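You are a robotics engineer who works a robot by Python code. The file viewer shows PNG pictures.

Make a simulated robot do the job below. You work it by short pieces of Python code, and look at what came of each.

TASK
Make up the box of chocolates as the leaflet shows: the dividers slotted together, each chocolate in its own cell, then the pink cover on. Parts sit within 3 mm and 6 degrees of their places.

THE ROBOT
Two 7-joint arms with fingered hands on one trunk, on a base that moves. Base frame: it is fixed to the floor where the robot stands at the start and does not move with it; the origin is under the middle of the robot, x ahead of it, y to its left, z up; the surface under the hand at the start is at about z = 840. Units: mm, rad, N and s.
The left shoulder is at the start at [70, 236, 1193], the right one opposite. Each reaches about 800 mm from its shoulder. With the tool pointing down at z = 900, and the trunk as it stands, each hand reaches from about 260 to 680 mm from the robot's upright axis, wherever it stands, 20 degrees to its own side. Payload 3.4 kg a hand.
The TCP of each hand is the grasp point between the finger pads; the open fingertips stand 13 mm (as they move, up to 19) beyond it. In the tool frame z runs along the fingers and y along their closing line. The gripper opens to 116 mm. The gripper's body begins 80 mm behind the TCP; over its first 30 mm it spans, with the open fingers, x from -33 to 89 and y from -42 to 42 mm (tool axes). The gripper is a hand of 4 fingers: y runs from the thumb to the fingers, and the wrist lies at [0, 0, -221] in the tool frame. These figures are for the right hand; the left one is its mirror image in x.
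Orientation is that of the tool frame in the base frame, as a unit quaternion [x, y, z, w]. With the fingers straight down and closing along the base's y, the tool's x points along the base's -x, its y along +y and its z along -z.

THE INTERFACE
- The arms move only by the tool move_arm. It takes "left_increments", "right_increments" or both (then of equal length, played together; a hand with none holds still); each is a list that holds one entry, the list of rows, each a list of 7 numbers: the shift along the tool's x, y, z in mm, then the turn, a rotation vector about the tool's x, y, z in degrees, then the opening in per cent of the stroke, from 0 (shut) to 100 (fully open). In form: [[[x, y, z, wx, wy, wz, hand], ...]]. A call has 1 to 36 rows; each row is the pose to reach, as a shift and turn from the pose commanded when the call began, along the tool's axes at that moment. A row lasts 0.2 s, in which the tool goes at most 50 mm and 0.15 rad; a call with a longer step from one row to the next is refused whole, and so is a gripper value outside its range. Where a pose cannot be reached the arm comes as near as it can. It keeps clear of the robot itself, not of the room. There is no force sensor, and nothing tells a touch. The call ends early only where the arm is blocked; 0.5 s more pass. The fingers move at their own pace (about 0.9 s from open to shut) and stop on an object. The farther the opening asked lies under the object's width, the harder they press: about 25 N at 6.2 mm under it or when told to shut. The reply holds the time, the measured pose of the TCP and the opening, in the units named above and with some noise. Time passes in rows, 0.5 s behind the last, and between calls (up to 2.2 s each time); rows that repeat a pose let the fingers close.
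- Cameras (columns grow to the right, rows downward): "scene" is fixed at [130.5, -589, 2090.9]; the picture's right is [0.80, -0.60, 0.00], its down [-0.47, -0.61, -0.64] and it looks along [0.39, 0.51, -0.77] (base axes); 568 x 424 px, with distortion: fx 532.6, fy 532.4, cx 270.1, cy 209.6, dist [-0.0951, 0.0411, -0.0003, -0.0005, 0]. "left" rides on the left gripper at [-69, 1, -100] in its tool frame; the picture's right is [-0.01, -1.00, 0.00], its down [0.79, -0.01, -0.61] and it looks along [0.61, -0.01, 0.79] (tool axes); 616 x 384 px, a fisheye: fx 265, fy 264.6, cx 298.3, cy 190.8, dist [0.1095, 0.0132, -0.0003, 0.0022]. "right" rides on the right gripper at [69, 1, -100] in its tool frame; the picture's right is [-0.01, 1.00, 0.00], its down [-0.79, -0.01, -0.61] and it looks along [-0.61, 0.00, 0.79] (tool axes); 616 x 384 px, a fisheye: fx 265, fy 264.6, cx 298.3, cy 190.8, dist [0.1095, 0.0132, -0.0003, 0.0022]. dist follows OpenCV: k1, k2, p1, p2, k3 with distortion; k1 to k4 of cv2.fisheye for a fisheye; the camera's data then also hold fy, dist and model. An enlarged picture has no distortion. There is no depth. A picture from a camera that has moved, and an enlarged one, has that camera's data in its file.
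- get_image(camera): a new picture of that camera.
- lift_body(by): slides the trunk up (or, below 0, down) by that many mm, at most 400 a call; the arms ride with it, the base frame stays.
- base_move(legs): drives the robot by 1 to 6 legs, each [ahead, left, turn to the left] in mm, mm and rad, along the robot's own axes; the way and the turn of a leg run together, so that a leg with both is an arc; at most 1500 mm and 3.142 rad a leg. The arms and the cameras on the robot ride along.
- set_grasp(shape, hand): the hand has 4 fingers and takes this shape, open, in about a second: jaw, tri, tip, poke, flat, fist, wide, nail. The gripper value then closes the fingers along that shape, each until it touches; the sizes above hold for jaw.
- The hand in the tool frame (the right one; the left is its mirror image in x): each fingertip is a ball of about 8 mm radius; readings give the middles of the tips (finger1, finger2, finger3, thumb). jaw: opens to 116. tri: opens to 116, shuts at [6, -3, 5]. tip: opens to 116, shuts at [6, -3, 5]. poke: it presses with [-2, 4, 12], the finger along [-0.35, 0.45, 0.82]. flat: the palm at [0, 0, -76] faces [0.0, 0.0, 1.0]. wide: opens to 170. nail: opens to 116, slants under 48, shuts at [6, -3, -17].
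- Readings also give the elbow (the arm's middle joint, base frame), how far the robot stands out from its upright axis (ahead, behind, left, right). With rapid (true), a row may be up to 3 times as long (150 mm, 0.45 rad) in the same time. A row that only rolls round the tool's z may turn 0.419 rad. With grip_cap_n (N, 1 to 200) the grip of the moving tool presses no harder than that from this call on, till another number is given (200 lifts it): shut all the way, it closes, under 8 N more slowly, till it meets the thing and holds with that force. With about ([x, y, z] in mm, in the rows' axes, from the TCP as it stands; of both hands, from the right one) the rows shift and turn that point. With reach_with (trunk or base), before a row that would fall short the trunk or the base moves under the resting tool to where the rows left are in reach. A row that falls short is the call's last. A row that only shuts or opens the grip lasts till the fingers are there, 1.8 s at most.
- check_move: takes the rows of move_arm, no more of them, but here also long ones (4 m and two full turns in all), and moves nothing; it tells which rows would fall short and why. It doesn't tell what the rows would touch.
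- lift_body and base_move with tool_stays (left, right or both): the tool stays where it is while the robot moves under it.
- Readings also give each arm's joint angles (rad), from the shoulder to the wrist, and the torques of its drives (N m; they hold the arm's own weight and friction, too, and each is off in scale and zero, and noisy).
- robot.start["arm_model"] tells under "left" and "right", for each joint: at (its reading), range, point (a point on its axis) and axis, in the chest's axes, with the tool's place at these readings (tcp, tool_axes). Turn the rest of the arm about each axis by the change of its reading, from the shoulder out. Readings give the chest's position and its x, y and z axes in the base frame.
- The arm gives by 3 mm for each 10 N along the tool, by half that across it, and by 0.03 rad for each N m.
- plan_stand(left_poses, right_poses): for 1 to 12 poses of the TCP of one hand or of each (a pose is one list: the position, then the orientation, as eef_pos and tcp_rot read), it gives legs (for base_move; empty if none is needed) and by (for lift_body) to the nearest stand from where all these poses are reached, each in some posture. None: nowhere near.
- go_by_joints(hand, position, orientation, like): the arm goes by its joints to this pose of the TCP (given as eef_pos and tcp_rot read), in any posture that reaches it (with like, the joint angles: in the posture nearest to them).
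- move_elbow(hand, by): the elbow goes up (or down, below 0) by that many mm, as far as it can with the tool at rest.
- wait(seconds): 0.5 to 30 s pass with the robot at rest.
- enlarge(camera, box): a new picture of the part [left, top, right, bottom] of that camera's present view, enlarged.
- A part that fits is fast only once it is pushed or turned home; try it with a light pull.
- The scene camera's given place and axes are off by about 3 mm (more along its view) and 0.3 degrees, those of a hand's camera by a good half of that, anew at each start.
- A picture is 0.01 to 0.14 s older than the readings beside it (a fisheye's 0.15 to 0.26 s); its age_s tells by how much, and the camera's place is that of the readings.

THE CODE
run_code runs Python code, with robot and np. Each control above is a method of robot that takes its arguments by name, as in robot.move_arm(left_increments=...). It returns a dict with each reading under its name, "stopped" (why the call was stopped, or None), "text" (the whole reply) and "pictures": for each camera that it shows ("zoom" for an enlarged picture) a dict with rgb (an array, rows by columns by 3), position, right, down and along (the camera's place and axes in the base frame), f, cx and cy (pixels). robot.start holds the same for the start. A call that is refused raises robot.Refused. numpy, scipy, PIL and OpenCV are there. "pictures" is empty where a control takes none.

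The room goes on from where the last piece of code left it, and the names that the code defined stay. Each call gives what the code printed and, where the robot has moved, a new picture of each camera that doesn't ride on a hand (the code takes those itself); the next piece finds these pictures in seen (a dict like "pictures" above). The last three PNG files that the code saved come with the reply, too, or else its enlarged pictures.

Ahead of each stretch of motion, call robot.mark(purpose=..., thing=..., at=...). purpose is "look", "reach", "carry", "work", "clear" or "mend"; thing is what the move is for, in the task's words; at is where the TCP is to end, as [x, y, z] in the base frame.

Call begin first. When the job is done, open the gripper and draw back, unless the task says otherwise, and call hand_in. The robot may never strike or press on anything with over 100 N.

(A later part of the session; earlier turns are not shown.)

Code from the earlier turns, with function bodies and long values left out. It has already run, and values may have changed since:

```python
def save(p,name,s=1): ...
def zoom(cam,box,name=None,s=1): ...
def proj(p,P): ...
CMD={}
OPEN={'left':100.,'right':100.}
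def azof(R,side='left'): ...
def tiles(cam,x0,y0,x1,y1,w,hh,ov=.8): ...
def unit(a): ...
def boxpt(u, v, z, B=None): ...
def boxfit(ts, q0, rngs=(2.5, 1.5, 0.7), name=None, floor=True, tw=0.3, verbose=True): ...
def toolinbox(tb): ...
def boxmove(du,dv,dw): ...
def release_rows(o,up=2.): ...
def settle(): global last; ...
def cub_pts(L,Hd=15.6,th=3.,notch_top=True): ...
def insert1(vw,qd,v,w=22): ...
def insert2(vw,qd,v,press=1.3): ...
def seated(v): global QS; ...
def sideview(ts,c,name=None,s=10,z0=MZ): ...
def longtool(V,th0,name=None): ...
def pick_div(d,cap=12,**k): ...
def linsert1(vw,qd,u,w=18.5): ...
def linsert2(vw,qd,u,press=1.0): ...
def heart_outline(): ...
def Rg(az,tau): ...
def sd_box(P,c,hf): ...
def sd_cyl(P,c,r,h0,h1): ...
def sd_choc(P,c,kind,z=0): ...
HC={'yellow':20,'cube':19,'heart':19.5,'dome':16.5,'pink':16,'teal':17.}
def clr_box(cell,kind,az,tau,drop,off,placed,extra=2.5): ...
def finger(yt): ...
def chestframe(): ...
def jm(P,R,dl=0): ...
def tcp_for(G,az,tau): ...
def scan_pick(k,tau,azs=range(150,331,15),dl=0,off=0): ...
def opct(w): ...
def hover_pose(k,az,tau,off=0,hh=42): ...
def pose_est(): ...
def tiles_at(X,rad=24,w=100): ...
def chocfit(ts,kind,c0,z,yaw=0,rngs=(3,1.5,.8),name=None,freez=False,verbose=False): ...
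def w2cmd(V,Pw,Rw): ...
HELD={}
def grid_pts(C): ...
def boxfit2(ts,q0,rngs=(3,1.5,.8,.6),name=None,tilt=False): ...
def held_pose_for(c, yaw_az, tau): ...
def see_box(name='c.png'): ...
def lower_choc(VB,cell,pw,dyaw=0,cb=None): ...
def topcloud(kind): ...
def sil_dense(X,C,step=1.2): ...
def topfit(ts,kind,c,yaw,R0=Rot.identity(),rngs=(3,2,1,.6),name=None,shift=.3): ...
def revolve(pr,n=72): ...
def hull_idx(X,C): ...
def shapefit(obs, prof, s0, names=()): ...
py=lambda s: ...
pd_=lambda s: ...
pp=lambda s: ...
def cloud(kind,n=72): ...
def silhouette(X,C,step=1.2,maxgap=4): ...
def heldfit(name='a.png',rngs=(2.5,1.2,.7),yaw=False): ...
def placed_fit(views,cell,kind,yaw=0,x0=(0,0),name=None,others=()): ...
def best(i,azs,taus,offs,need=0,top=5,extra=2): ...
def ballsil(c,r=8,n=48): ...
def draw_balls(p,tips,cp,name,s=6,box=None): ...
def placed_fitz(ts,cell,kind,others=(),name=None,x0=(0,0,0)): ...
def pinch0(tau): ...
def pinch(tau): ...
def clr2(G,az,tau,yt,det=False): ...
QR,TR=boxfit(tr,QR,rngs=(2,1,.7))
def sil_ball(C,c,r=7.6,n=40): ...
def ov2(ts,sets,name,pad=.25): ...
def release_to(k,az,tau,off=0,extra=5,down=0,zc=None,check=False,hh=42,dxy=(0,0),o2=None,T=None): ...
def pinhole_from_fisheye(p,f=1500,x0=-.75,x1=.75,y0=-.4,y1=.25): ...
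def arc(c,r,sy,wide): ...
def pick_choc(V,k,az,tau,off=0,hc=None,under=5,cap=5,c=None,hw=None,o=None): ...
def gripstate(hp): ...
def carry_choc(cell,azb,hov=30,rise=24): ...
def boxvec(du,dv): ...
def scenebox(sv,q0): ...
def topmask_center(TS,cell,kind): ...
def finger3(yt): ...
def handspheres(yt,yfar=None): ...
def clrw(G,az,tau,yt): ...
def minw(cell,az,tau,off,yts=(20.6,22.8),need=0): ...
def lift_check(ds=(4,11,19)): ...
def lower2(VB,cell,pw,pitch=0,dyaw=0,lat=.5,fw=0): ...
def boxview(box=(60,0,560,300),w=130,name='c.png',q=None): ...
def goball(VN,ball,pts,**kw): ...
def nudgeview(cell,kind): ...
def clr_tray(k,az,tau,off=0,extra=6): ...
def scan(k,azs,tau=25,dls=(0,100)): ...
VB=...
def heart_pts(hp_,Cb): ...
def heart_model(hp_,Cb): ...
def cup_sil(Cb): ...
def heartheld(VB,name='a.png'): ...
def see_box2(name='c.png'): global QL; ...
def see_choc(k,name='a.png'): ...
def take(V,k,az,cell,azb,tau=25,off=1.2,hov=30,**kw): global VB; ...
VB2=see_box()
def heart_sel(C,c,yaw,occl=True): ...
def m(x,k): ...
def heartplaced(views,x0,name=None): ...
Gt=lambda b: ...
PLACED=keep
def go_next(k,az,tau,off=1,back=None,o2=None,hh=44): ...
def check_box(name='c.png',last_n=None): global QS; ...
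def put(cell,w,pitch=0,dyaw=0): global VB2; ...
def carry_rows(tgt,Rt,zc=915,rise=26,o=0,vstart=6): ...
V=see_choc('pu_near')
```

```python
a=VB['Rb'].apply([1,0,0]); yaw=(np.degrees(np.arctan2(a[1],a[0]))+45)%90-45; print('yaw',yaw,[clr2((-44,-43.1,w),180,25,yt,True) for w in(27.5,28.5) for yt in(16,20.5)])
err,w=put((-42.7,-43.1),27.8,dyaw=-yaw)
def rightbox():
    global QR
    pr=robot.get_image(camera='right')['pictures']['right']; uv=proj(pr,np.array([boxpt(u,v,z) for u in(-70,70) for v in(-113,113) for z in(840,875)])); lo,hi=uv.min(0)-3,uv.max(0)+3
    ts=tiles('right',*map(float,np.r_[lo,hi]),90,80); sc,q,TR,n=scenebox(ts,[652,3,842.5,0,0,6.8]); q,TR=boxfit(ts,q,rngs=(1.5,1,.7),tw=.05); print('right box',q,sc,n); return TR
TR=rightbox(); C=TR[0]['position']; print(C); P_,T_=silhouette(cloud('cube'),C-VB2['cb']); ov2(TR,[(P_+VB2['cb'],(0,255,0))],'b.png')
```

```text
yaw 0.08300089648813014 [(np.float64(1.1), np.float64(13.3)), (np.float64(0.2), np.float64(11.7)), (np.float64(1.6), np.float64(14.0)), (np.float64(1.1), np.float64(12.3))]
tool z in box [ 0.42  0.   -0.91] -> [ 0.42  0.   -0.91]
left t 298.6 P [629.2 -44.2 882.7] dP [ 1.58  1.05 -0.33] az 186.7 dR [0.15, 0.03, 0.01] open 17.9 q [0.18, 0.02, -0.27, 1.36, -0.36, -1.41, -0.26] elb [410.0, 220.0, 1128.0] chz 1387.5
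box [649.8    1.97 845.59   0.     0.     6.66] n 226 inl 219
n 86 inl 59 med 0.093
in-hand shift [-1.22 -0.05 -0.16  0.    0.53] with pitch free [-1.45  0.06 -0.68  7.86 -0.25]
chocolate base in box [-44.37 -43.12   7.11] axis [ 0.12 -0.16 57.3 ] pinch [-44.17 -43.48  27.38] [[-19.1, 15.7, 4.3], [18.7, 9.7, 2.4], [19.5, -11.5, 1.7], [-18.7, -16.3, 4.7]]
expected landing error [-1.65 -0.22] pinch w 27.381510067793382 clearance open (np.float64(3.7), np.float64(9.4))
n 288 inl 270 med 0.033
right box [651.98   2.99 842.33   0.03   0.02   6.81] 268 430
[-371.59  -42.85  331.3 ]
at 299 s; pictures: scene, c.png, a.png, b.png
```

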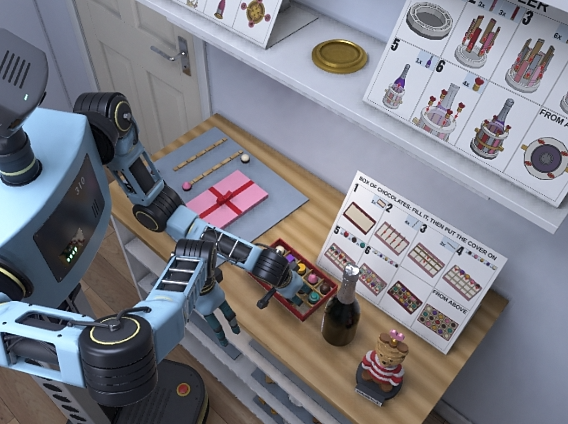

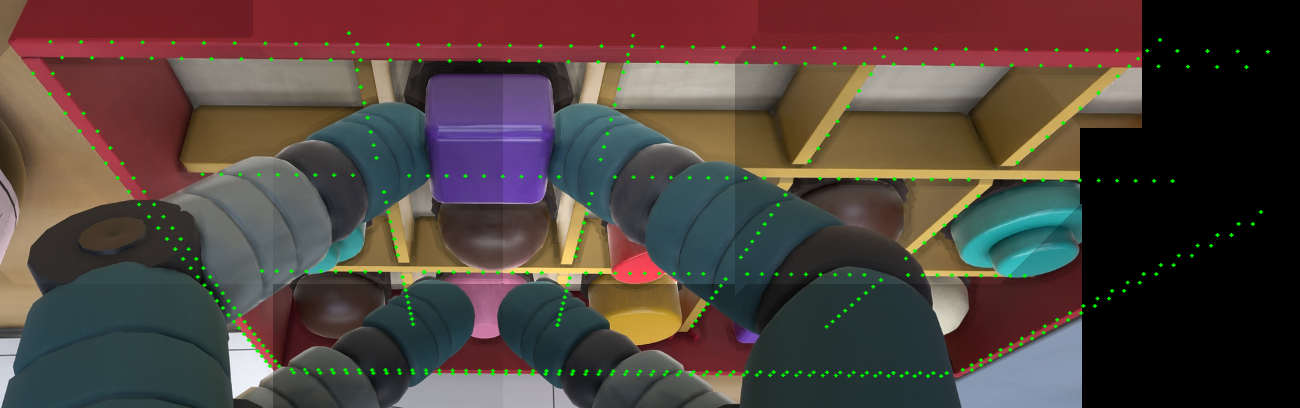

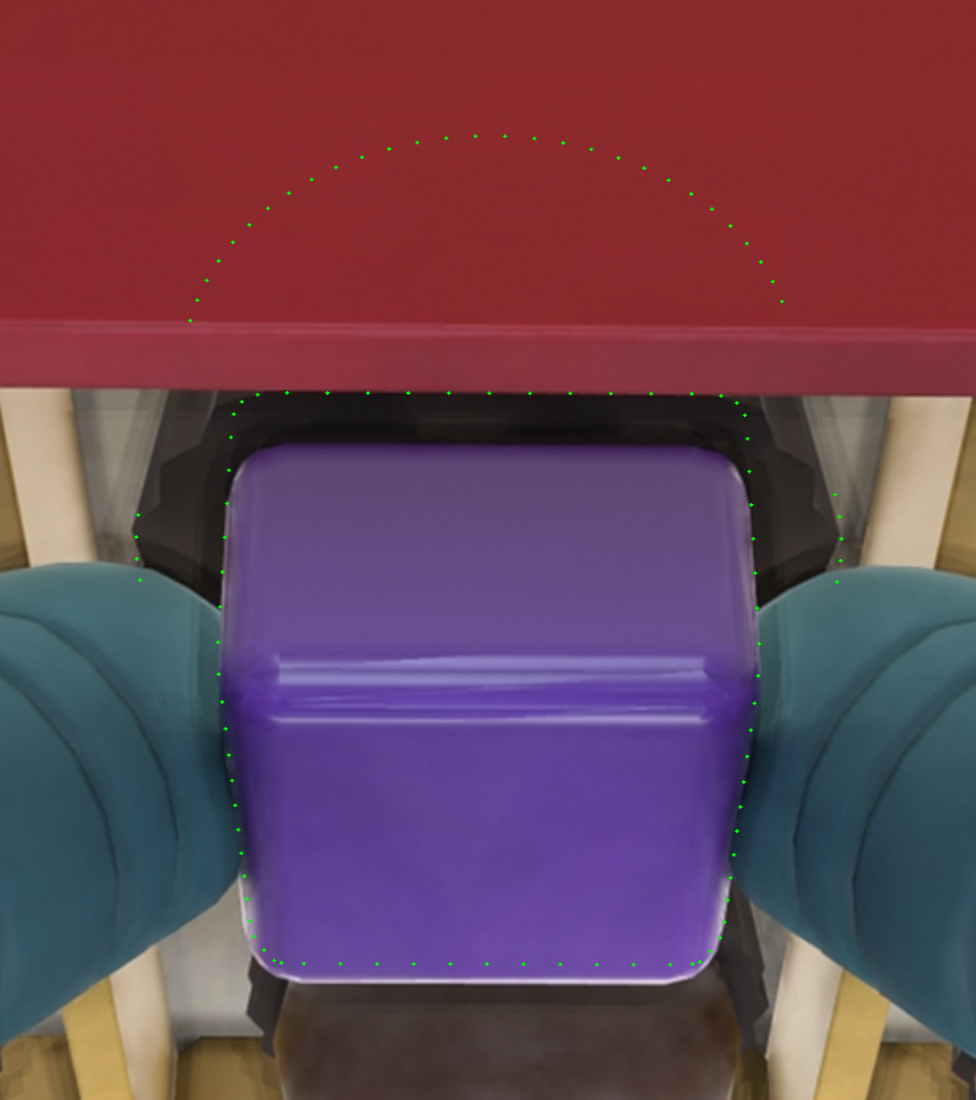

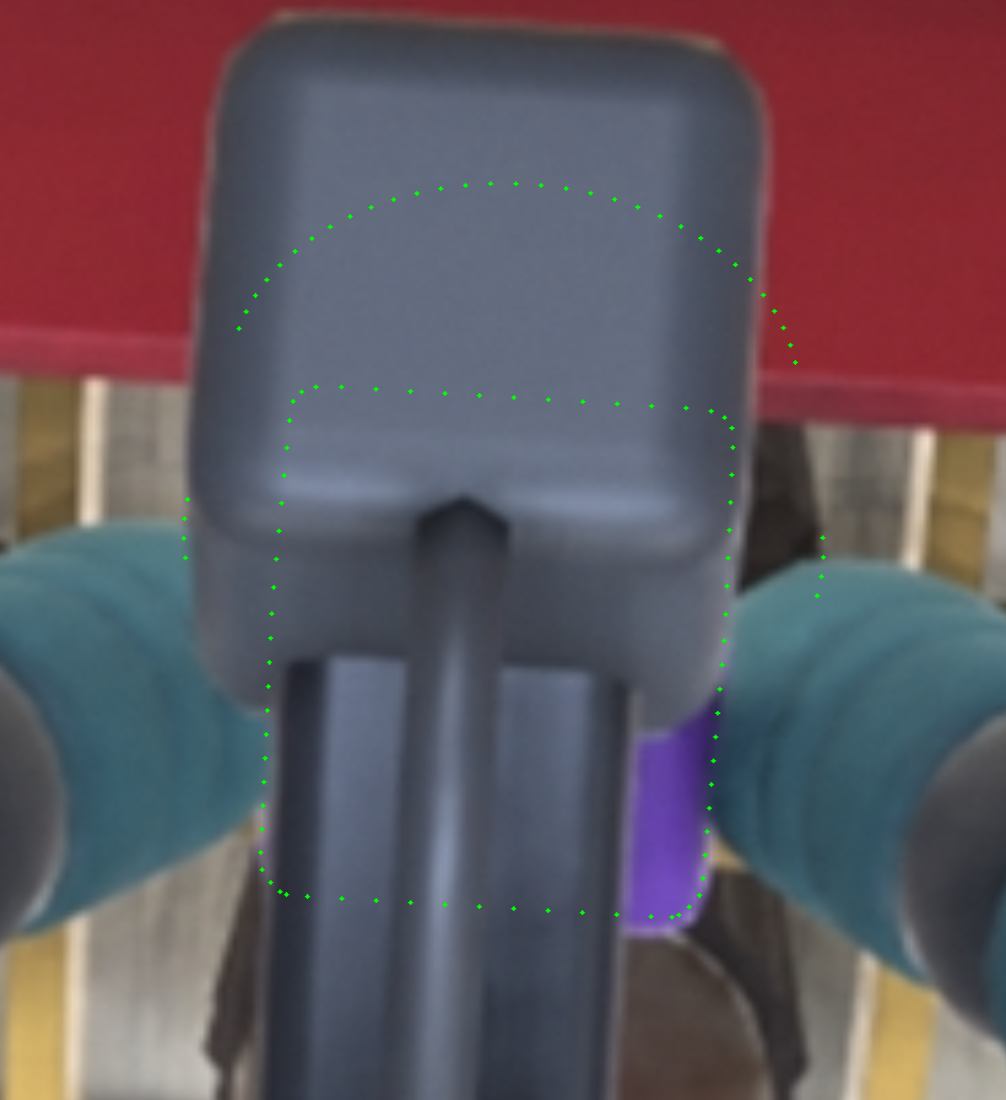

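```python
def put(cell,w,pitch=0,dyaw=0):
    global VB2
    Pt,Rt=toolinbox(VB['TL']); pin=Rt.inv().apply(VB['cb']+VB['Rb'].apply([0,0,11])-Pt)
    lower2(VB,cell,w,pitch=pitch,dyaw=dyaw); VB2=see_box2(); Pt,Rt=toolinbox(VB2['TL']); G=Pt+Rt.apply(pinch(HELD['tau'])); y=unit(Rt.apply([0,1,0])*[1,1,0])
    c=Pt+Rt.apply(pin); c=c+y*np.dot(G-c,y)*.5; err=c[:2]-cell; print('expected landing error',err,'pinch w',G[2],'clearance open',clr2(G,azof(Rt,'left'),HELD['tau'],HELD['hw']+9.9,True)); return err,G[2]
scan('y2',(215,230,245,260),dls=(0,))
release_to('y2',250,25,off=.5,extra=4.5,hh=46,o2=opct(36))
PLACED.append(((-43.1,-43.1),'cube',0))
TS=check_box(last_n=4)
V=see_choc('y2')
```

```text
y2 215 25 clr 32.7 (0, (0.14, -2.51, 369), (0.15, -2.54, 331))
y2 230 25 clr 42.9 (0, (0.15, -2.29, 365), (0.17, -2.26, 327))
y2 245 25 clr 35.5 (0, (0.16, -0.15, 365), (0.13, -0.26, 327))
y2 260 25 clr 28.2 (0, (0.21, 0.09, 368), (0.17, -0.01, 330))
left t 304.0 P [500.  514.5 904.2] dP [-0.63 -0.07 -0.77] az 250.0 dR [-0.33, -0.15, -0.14] open 35.9 q [-1.07, -0.18, 0.74, 2.11, 0.13, -1.12, -0.06] elb [191.0, 436.0, 1239.0] chz 1387.7
scene box [647.41  -0.12 841.71  -0.09   0.16   6.8 ] 370 400
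dome [  0. -43.] off [-0.15  1.61] |1.6|  66 66
teal [ 0. 86.] off [-0.46  0.12] |0.5|  51 51
teal [  0. -86.] off [0.31 0.07] |0.3|  54 54
cube [-43. -43.] off [ 0.14 -0.01] |0.1| yaw -0.2 84 93
y2 fit [495.02 496.9  849.8    3.81] free z [494.91 496.66 850.09   3.81] 74 74 expected [494.54 497.8    3.81]
at 305 s; pictures: scene, c.png, a.png
```

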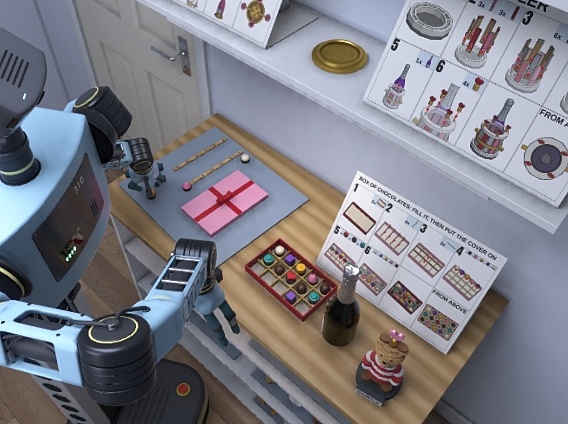

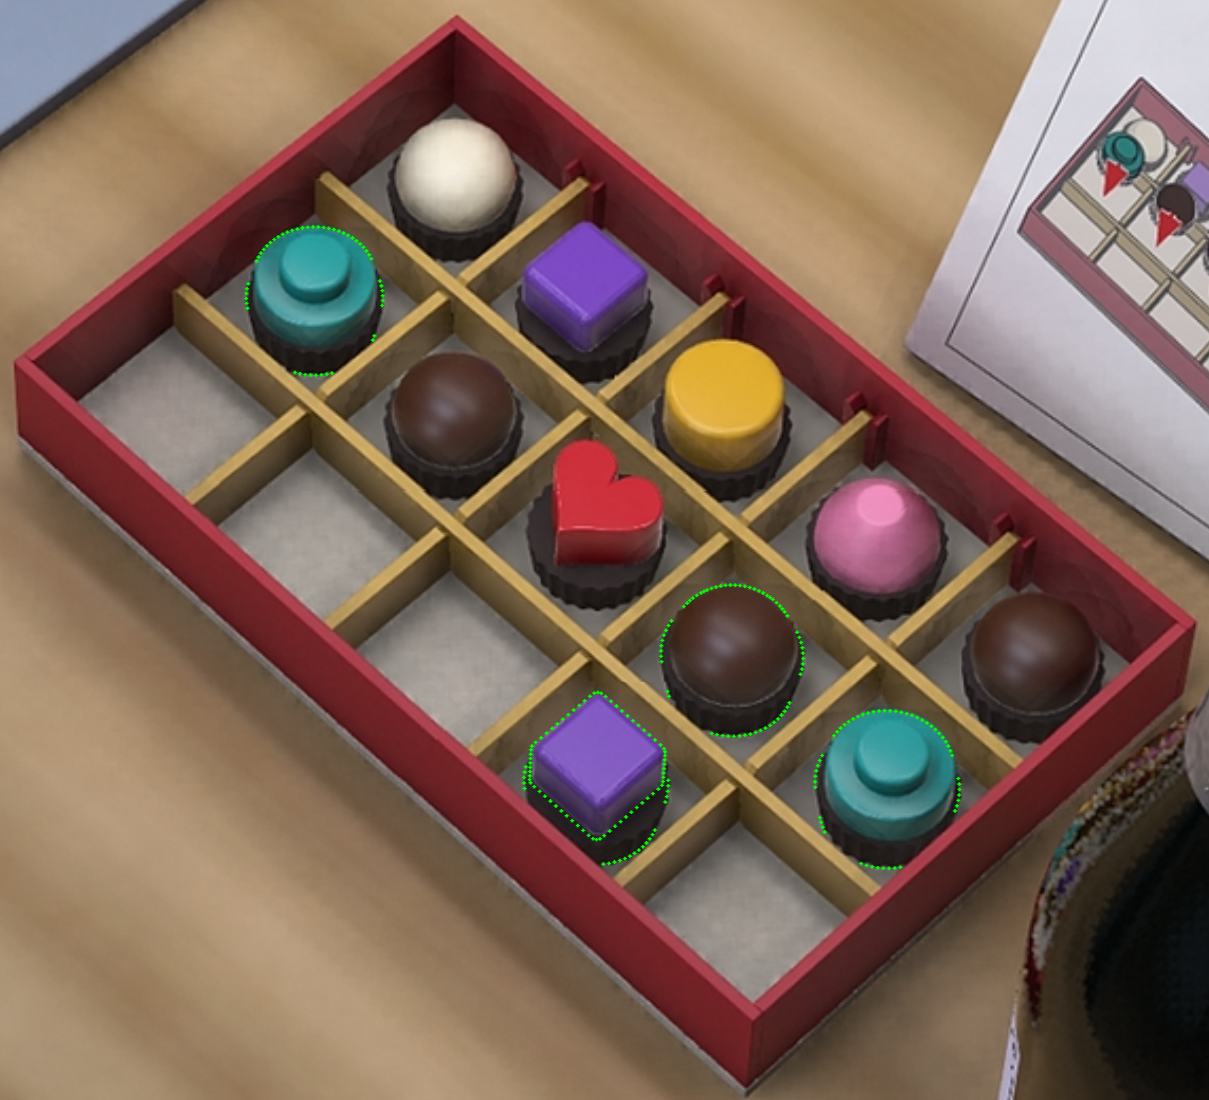

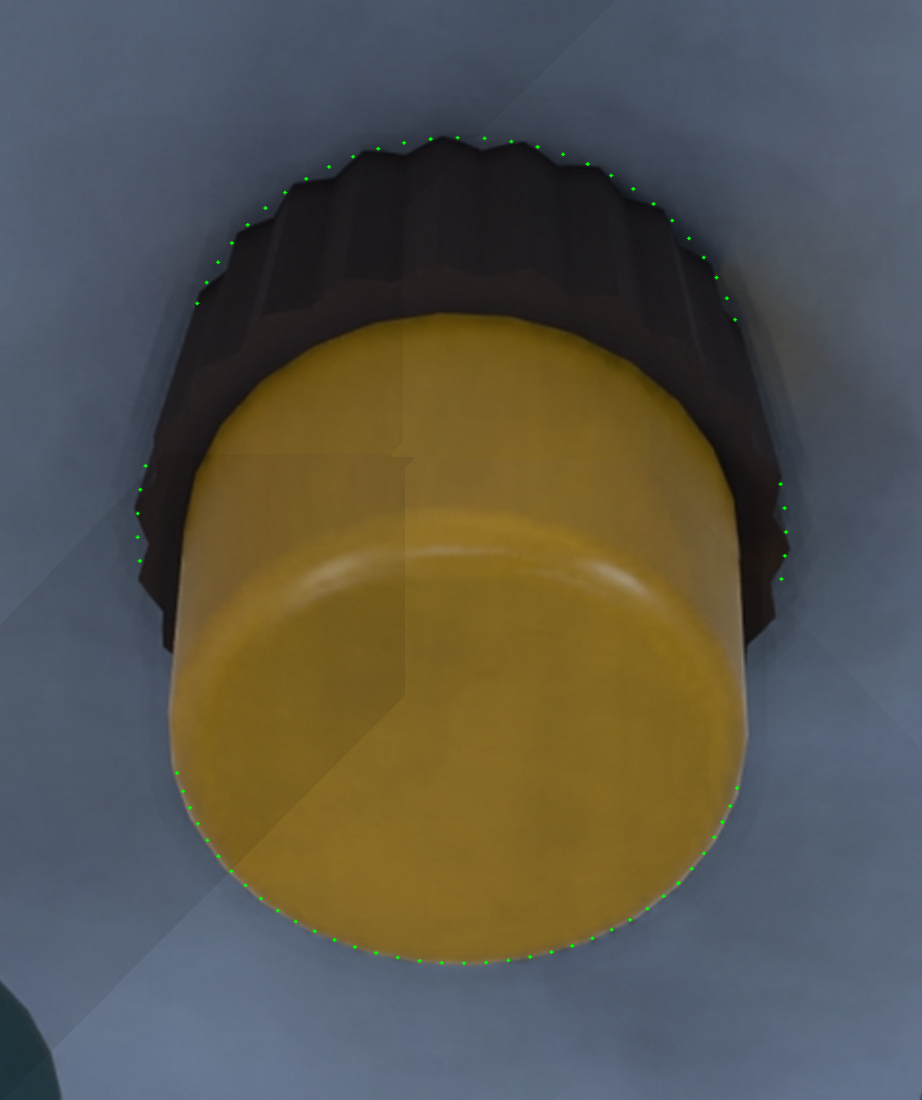

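```python
take(V,'y2',250,(-43.1,0),205,tau=25,off=.8,under=4,hc=19.5,hov=30)
```

```text
left t 307.0 P [500.3 514.2 878.2] dP [-1.33  0.92 -1.96] az 249.7 dR [0.12, 0.05, -0.21] open 21.9 q [-1.01, -0.17, 0.71, 2.02, 0.07, -1.09, -0.04] elb [199.0, 433.0, 1224.0] chz 1387.7
[[-19.0, 18.2, 3.9], [18.5, 12.6, 2.2], [18.4, -12.0, 3.3], [-18.8, -19.1, 4.1]]
n 79 inl 76 med 0.047
in-hand shift [-0.49 -0.55 -0.46  0.    0.  ] with pitch free [-0.79 -0.57 -0.61  1.73  0.  ]
chord 0.2 side 0.5 hc 19.3 near 18.65 far 12.3
left t 308.2 P [500.2 514.2 898.1] dP [-1.43  0.92 -1.06] az 249.7 dR [0.12, 0.05, -0.21] open 22.1 q [-1.05, -0.18, 0.73, 2.09, 0.1, -1.13, -0.05] elb [195.0, 435.0, 1232.0] chz 1387.6
n 79 inl 76 med 0.042
in-hand shift [ 0.18 -0.06  0.41  0.    0.  ] with pitch free [ 0.05 -0.06  0.34  0.74  0.  ]
chord 0.5 side 0.6 hc 19.6 near 18.950000000000003 far 14.149999999999999
left t 312.4 P [622.6   5.  905.5] dP [-0.57  0.61  0.34] az 212.1 dR [-0.2, -0.04, 0.24] open 23.7 q [0.12, -0.13, -0.07, 1.48, -0.55, -1.58, -0.06] elb [371.0, 213.0, 1125.0] chz 1389.2
box [648.56   0.09 845.74   0.     0.     6.66] n 271 inl 261
n 79 inl 69 med 0.072
in-hand shift [-0.21  0.08  0.18  0.    0.  ] with pitch free [-0.35  0.08  0.08  0.78  0.  ]
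chocolate base in box [-41.54   0.52  30.07] axis [-0.03  0.29 57.3 ] pinch [-41.68  -0.02  49.92] [[-19.3, 18.1, 4.3], [19.3, 13.5, 3.1], [19.1, -12.2, 1.7], [-19.2, -18.4, 4.3]]
at 313 s; pictures: scene, b.png, c.png, a.png
```

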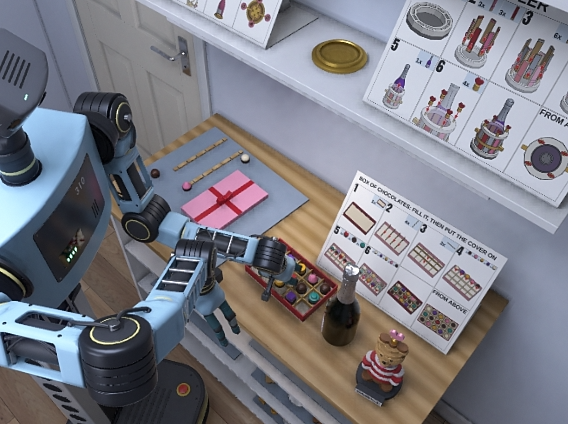

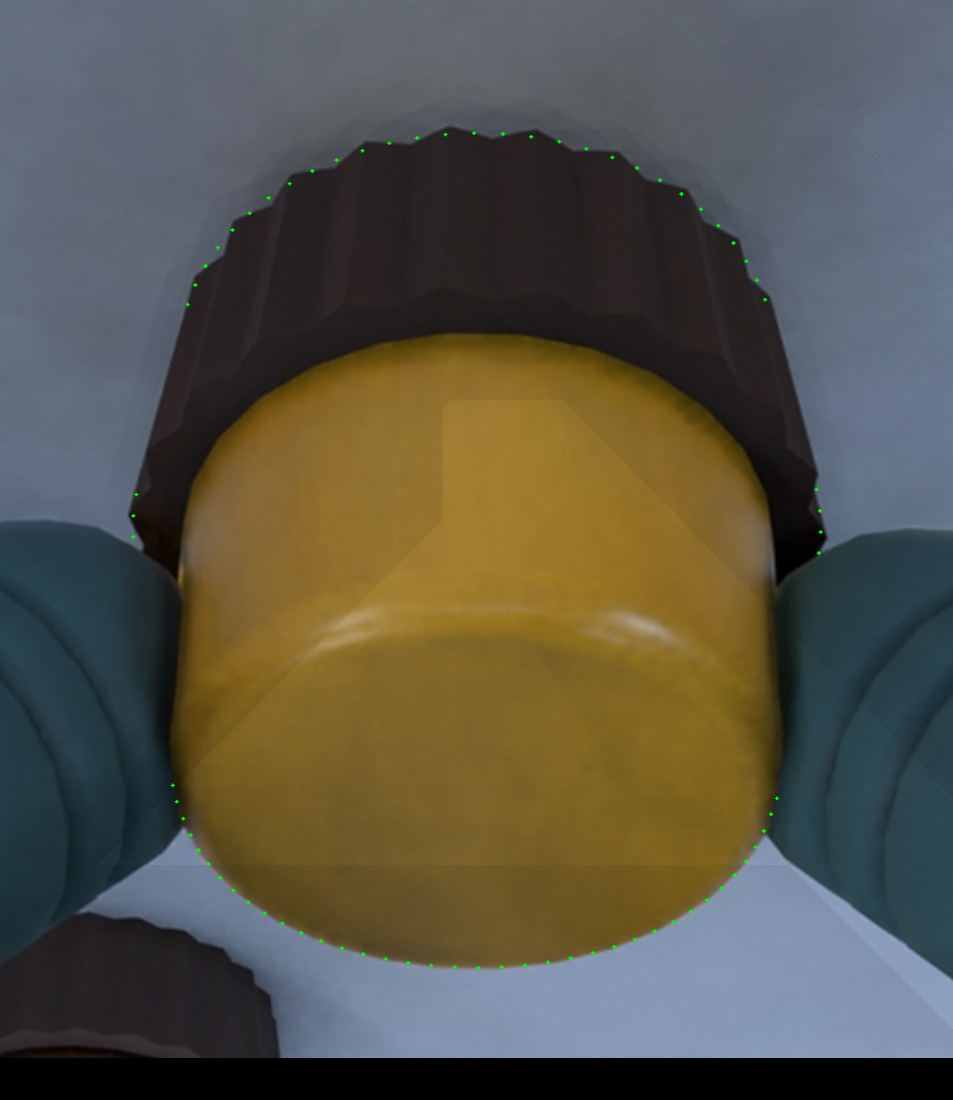

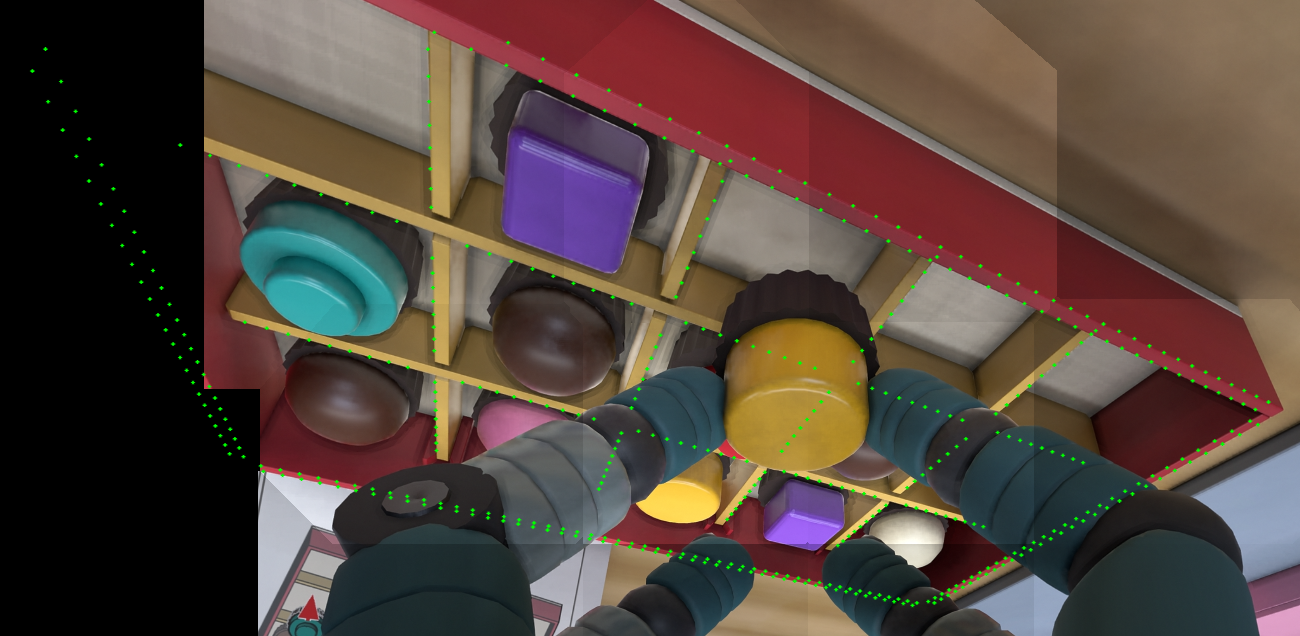

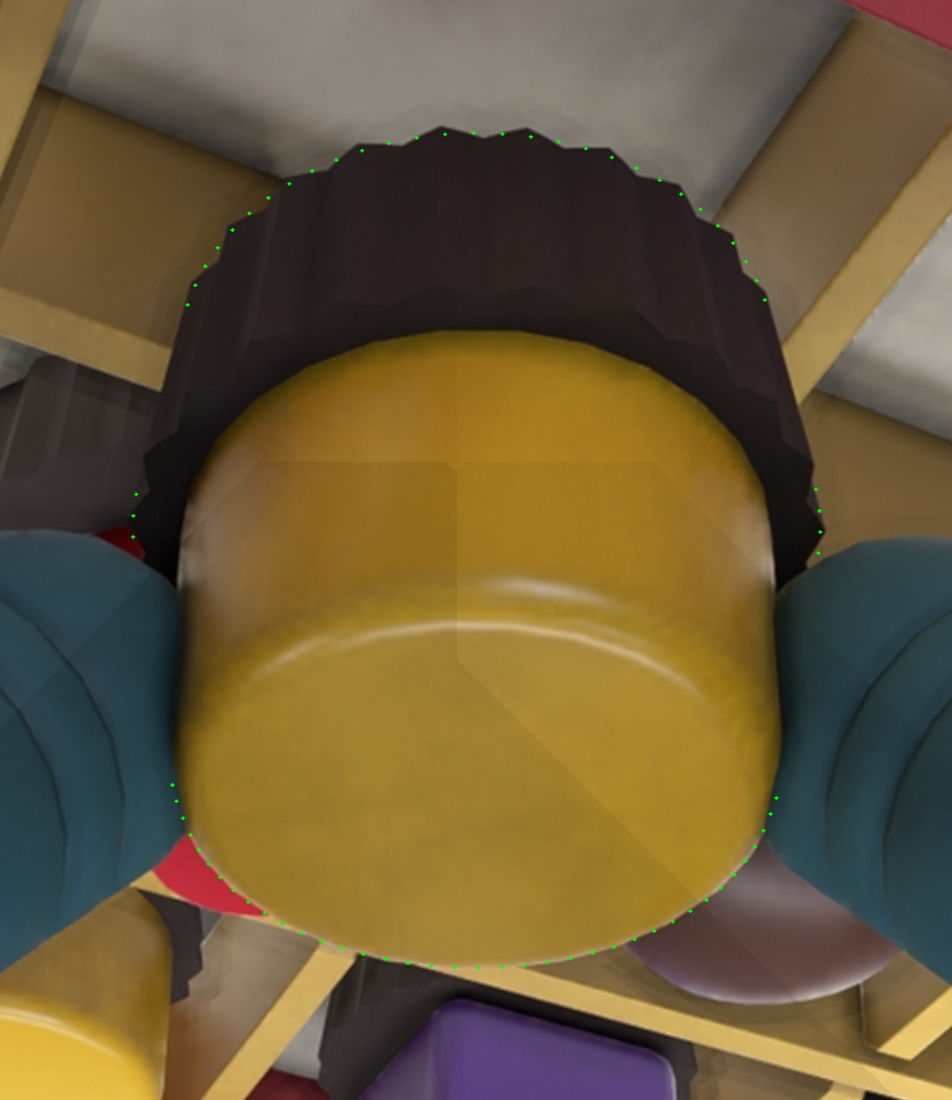

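```python
_sd=sd_choc
def sd_choc(P,c,kind,z=0):
    if kind=='cube' and z==0: return np.minimum(sd_cyl(P,c,15.4,0,10),sd_box(P,np.array([c[0],c[1],17.]),np.array([9,9,6.1]))-1.4)
    return _sd(P,c,kind,z)
for az in(200,205,208): print(az,[clr2((-43.5,-.2,w),az,25,yt,True) for w in(28,29) for yt in(19,22.7)])
err,w=put((-43.1,0),28.2)
```

```text
200 [(np.float64(0.5), np.float64(5.5)), (np.float64(1.1), np.float64(2.1)), (np.float64(1.5), np.float64(5.8)), (np.float64(1.9), np.float64(2.4))]
205 [(np.float64(0.5), np.float64(5.9)), (np.float64(0.6), np.float64(3.1)), (np.float64(1.5), np.float64(6.5)), (np.float64(1.5), np.float64(3.4))]
208 [(np.float64(0.6), np.float64(6.1)), (np.float64(-0.0), np.float64(4.1)), (np.float64(1.5), np.float64(6.9)), (np.float64(0.6), np.float64(4.4))]
tool z in box [ 0.38  0.18 -0.91] -> [ 0.38  0.18 -0.91]
left t 314.3 P [622.4   3.3 883.5] dP [ 0.86 -0.69  0.06] az 212.0 dR [-0.29, -0.06, 0.11] open 21.1 q [0.13, -0.12, -0.06, 1.4, -0.55, -1.52, -0.02] elb [373.0, 207.0, 1125.0] chz 1389.1
box [648.61  -0.96 845.29   0.     0.     6.63] n 239 inl 233
pinch [-42.1   -0.54  28.38]
expected landing error [ 1.24 -0.16] pinch w 28.378774983672642 clearance open (np.float64(1.0), np.float64(3.5))
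at 315 s; pictures: scene, c.png
```

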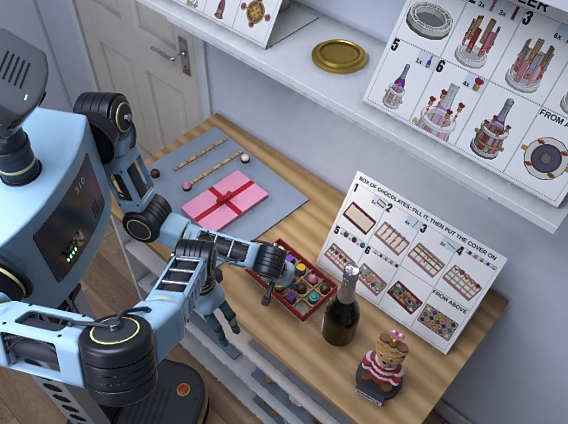

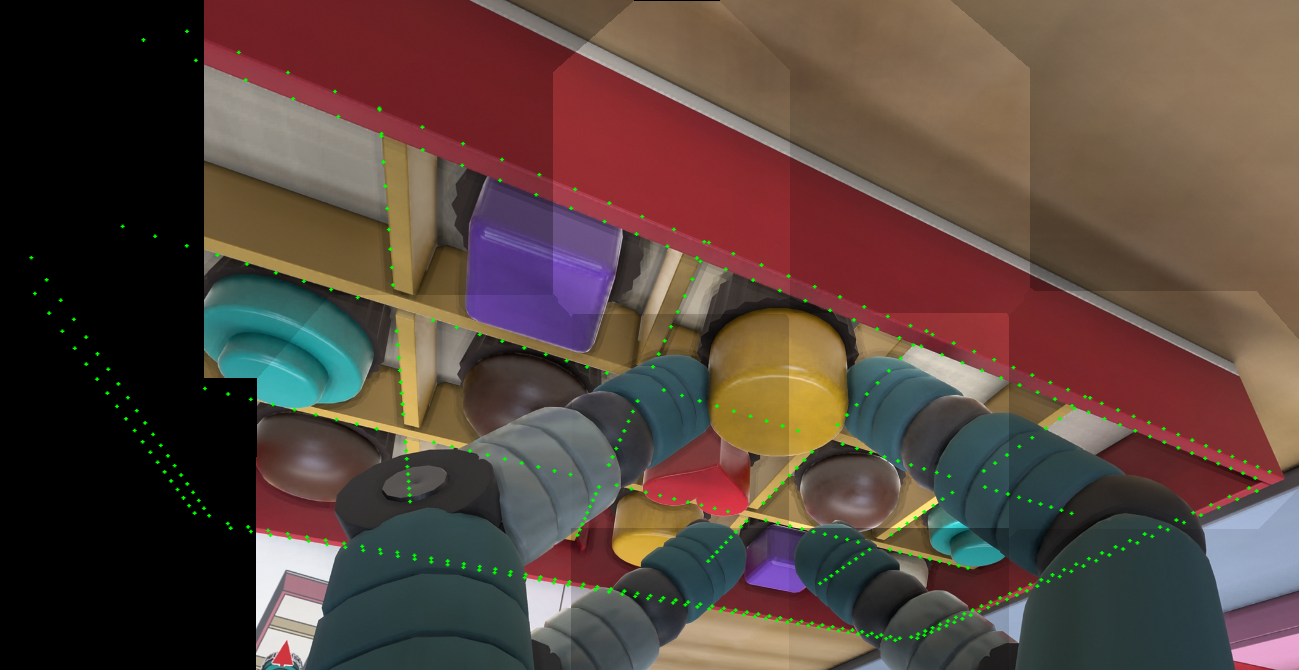

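```python
scan('p1',(190,200,212),dls=(0,))
release_to('p1',205,25,off=1,extra=3.7,hh=44,o2=opct(38))
PLACED.append(((-43.1,0),'yellow',0))
TS=check_box(last_n=4)
V=see_choc('p1')
```

```text
p1 190 25 clr 15.4 (0, (0.33, -1.37, 396), (0.29, -1.35, 361))
p1 200 25 clr 14.5 (0, (0.34, -1.08, 393), (0.29, -1.15, 357))
p1 212 25 clr 12.2 (0, (0.34, -0.83, 391), (0.33, -0.84, 355))
left t 319.3 P [619.  467.5 902.1] dP [ 1.54  0.65 -0.87] az 205.3 dR [-0.36, -0.05, 0.12] open 35.8 q [-0.92, -0.0, 0.79, 1.99, 0.34, -0.95, -0.86] elb [246.0, 457.0, 1209.0] chz 1387.5
scene box [647.36  -0.18 841.82  -0.1    0.17   6.8 ] 370 400
teal [ 0. 86.] off [-0.46  0.13] |0.5|  51 51
teal [  0. -86.] off [0.3  0.08] |0.3|  54 54
cube [-43. -43.] off [ 0.12 -0.02] |0.1| yaw -0.4 83 92
yellow [-43.   0.] off [2.75 0.89] |2.9|  61 62
p1 fit [602.11 460.63 849.8    7.29] free z [601.23 460.2  850.81   7.29] 71 72 expected [601.75 459.5    7.29]
at 320 s; pictures: scene, c.png, a.png
```

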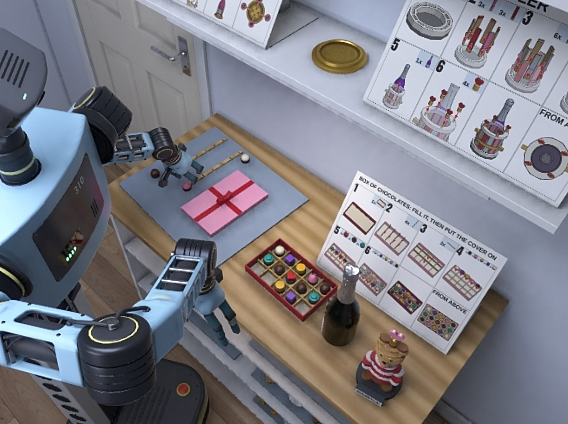

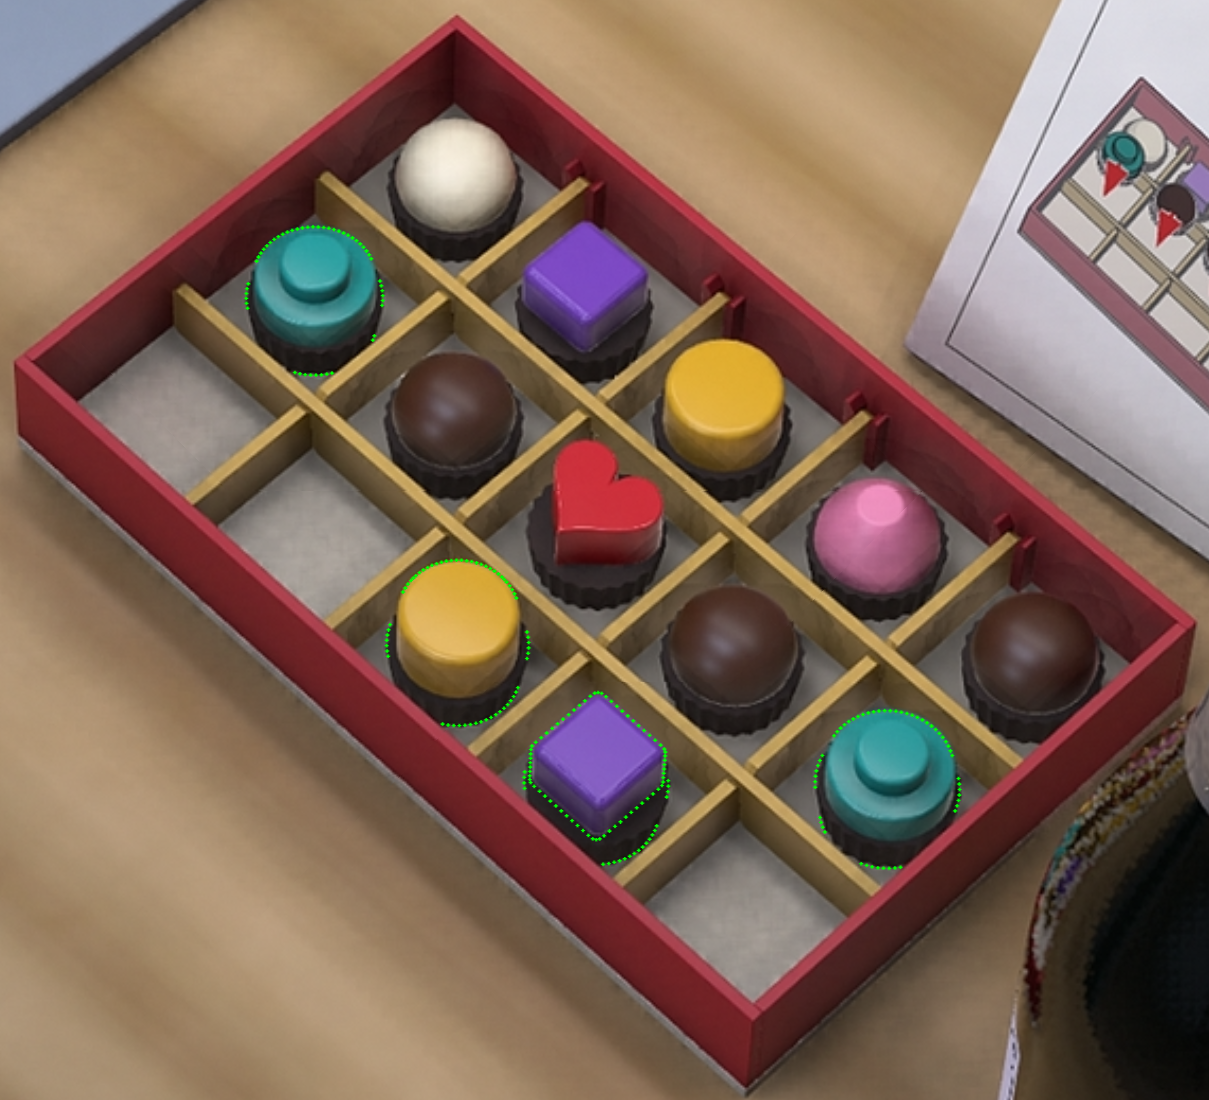

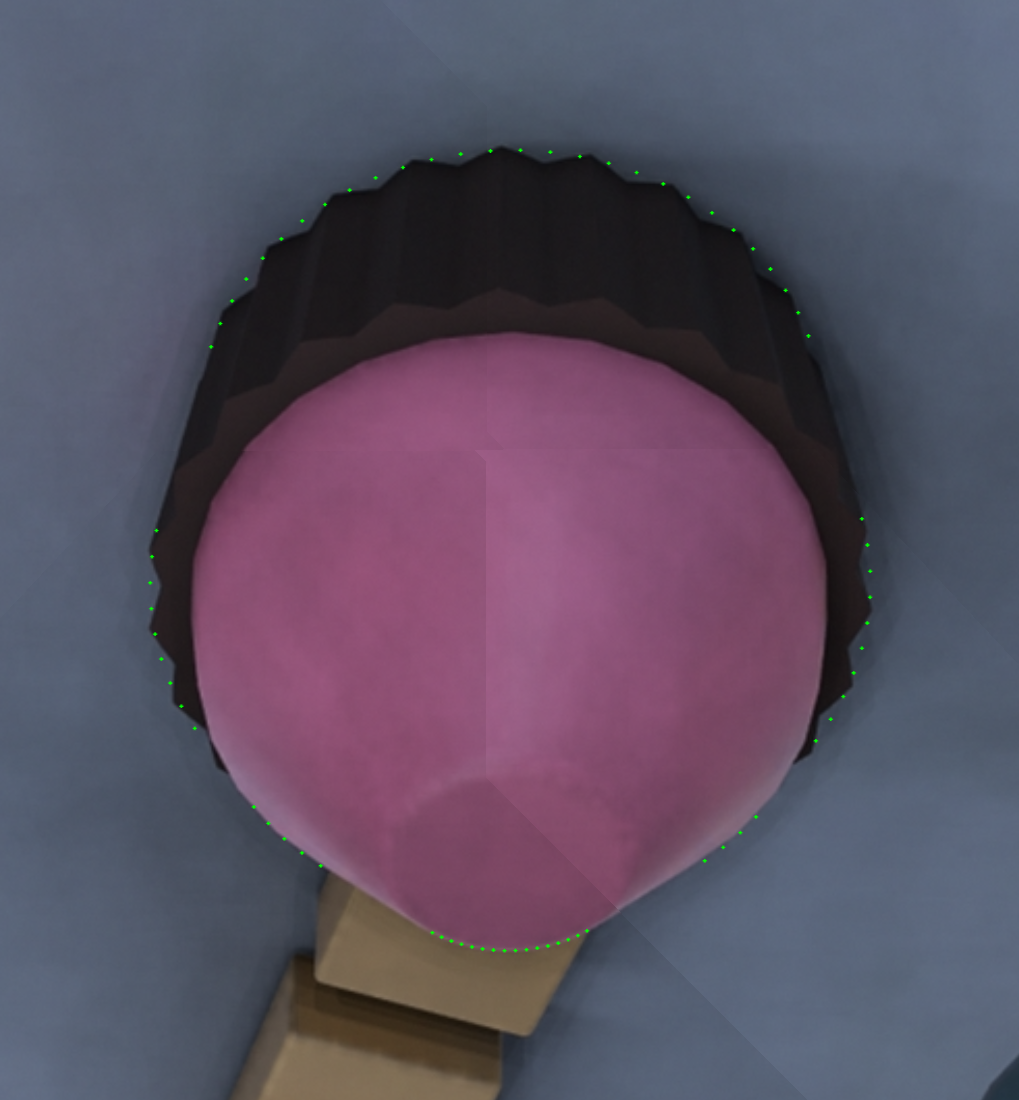

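```python
z=zoom('scene',[412,292,468,348],'a.png',2)
pr=robot.get_image(camera='right')['pictures']['right']; save(pr,'b.png',2)
```

```text
at 320 s; pictures: a.png, b.png
```

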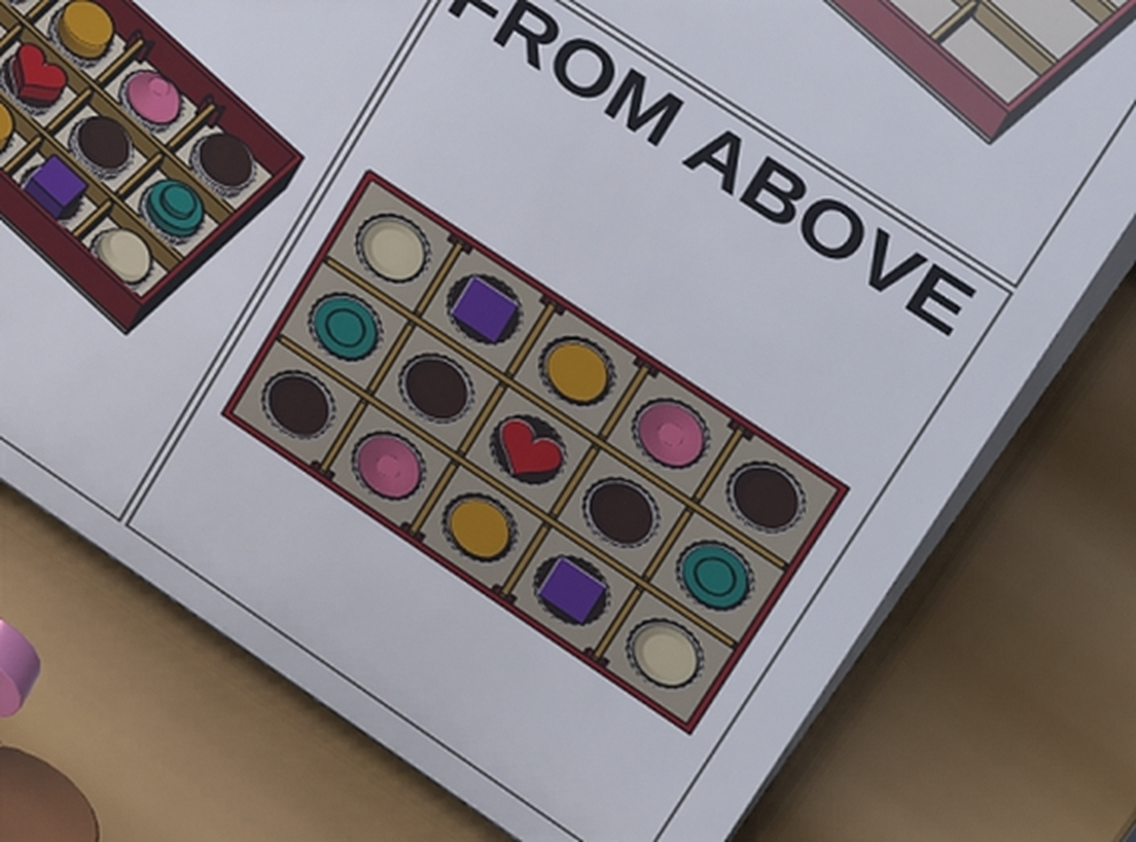

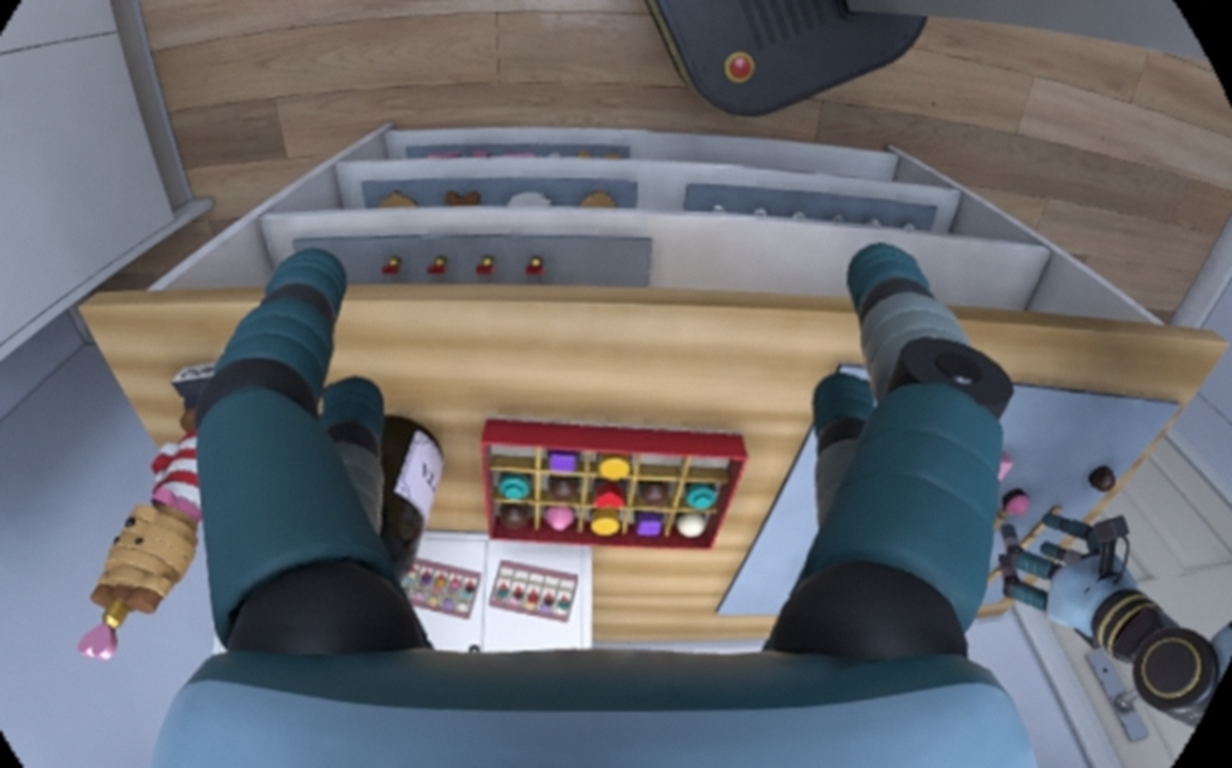

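```python
cell=(-43.1,43.1)
for az in (135,150,195,200,205,210,215,220,225):
    lean=np.array([np.cos(np.radians(az)),np.sin(np.radians(az))])
    print(az,minw(cell,az,25,1.2),[ (w,clr2((*(np.array(cell)+lean*1.2),w),az,25,20.6,True),clr2((*(np.array(cell)+lean*1.2),w),az,25,24.2,True)) for w in (28.2,29,30)])
print(V['c'],V['ok'],OPEN, CMD['left'][0])
```

```text
135 36.0 [(28.2, (np.float64(-3.4), np.float64(7.6)), (np.float64(-5.3), np.float64(7.0))), (29, (np.float64(-3.0), np.float64(8.3)), (np.float64(-4.7), np.float64(7.8))), (30, (np.float64(-2.3), np.float64(9.3)), (np.float64(-3.9), np.float64(8.8)))]
150 30.0 [(28.2, (np.float64(-0.3), np.float64(6.4)), (np.float64(-1.6), np.float64(4.4))), (29, (np.float64(0.2), np.float64(6.4)), (np.float64(-1.0), np.float64(4.4))), (30, (np.float64(0.9), np.float64(6.4)), (np.float64(-0.3), np.float64(4.4)))]
195 30.5 [(28.2, (np.float64(0.7), np.float64(-0.2)), (np.float64(3.3), np.float64(-2.2))), (29, (np.float64(1.5), np.float64(-0.1)), (np.float64(3.6), np.float64(-1.4))), (30, (np.float64(2.5), np.float64(0.8)), (np.float64(4.2), np.float64(-1.3)))]
200 29.5 [(28.2, (np.float64(0.7), np.float64(0.7)), (np.float64(1.7), np.float64(-1.0))), (29, (np.float64(1.5), np.float64(0.8)), (np.float64(2.2), np.float64(-1.0))), (30, (np.float64(2.5), np.float64(1.3)), (np.float64(2.7), np.float64(-0.4)))]
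205 28.0 [(28.2, (np.float64(0.7), np.float64(2.2)), (np.float64(0.0), np.float64(-0.2))), (29, (np.float64(1.5), np.float64(2.2)), (np.float64(0.5), np.float64(0.2))), (30, (np.float64(2.2), np.float64(2.5)), (np.float64(1.1), np.float64(0.9)))]
210 30.0 [(28.2, (np.float64(-0.3), np.float64(3.0)), (np.float64(-1.6), np.float64(1.4))), (29, (np.float64(0.2), np.float64(3.6)), (np.float64(-1.0), np.float64(1.9))), (30, (np.float64(0.9), np.float64(4.2)), (np.float64(-0.3), np.float64(2.6)))]
215 32.0 [(28.2, (np.float64(-1.5), np.float64(4.0)), (np.float64(-2.8), np.float64(2.8))), (29, (np.float64(-1.0), np.float64(4.6)), (np.float64(-2.3), np.float64(3.3))), (30, (np.float64(-0.3), np.float64(5.3)), (np.float64(-1.8), np.float64(3.9)))]
220 34.5 [(28.2, (np.float64(-2.6), np.float64(5.3)), (np.float64(-4.2), np.float64(4.4))), (29, (np.float64(-2.0), np.float64(5.8)), (np.float64(-3.7), np.float64(4.9))), (30, (np.float64(-1.3), np.float64(6.5)), (np.float64(-3.0), np.float64(5.4)))]
225 36.0 [(28.2, (np.float64(-3.4), np.float64(6.8)), (np.float64(-5.3), np.float64(6.1))), (29, (np.float64(-3.0), np.float64(7.2)), (np.float64(-4.7), np.float64(6.6))), (30, (np.float64(-2.3), np.float64(7.9)), (np.float64(-3.9), np.float64(7.2)))]
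[601.23 460.2  850.81   7.29] True {'left': 32.758620689655174, 'right': 100.0} [617.46 466.85 902.97]
at 320 s; pictures: none, as the robot has not moved
```

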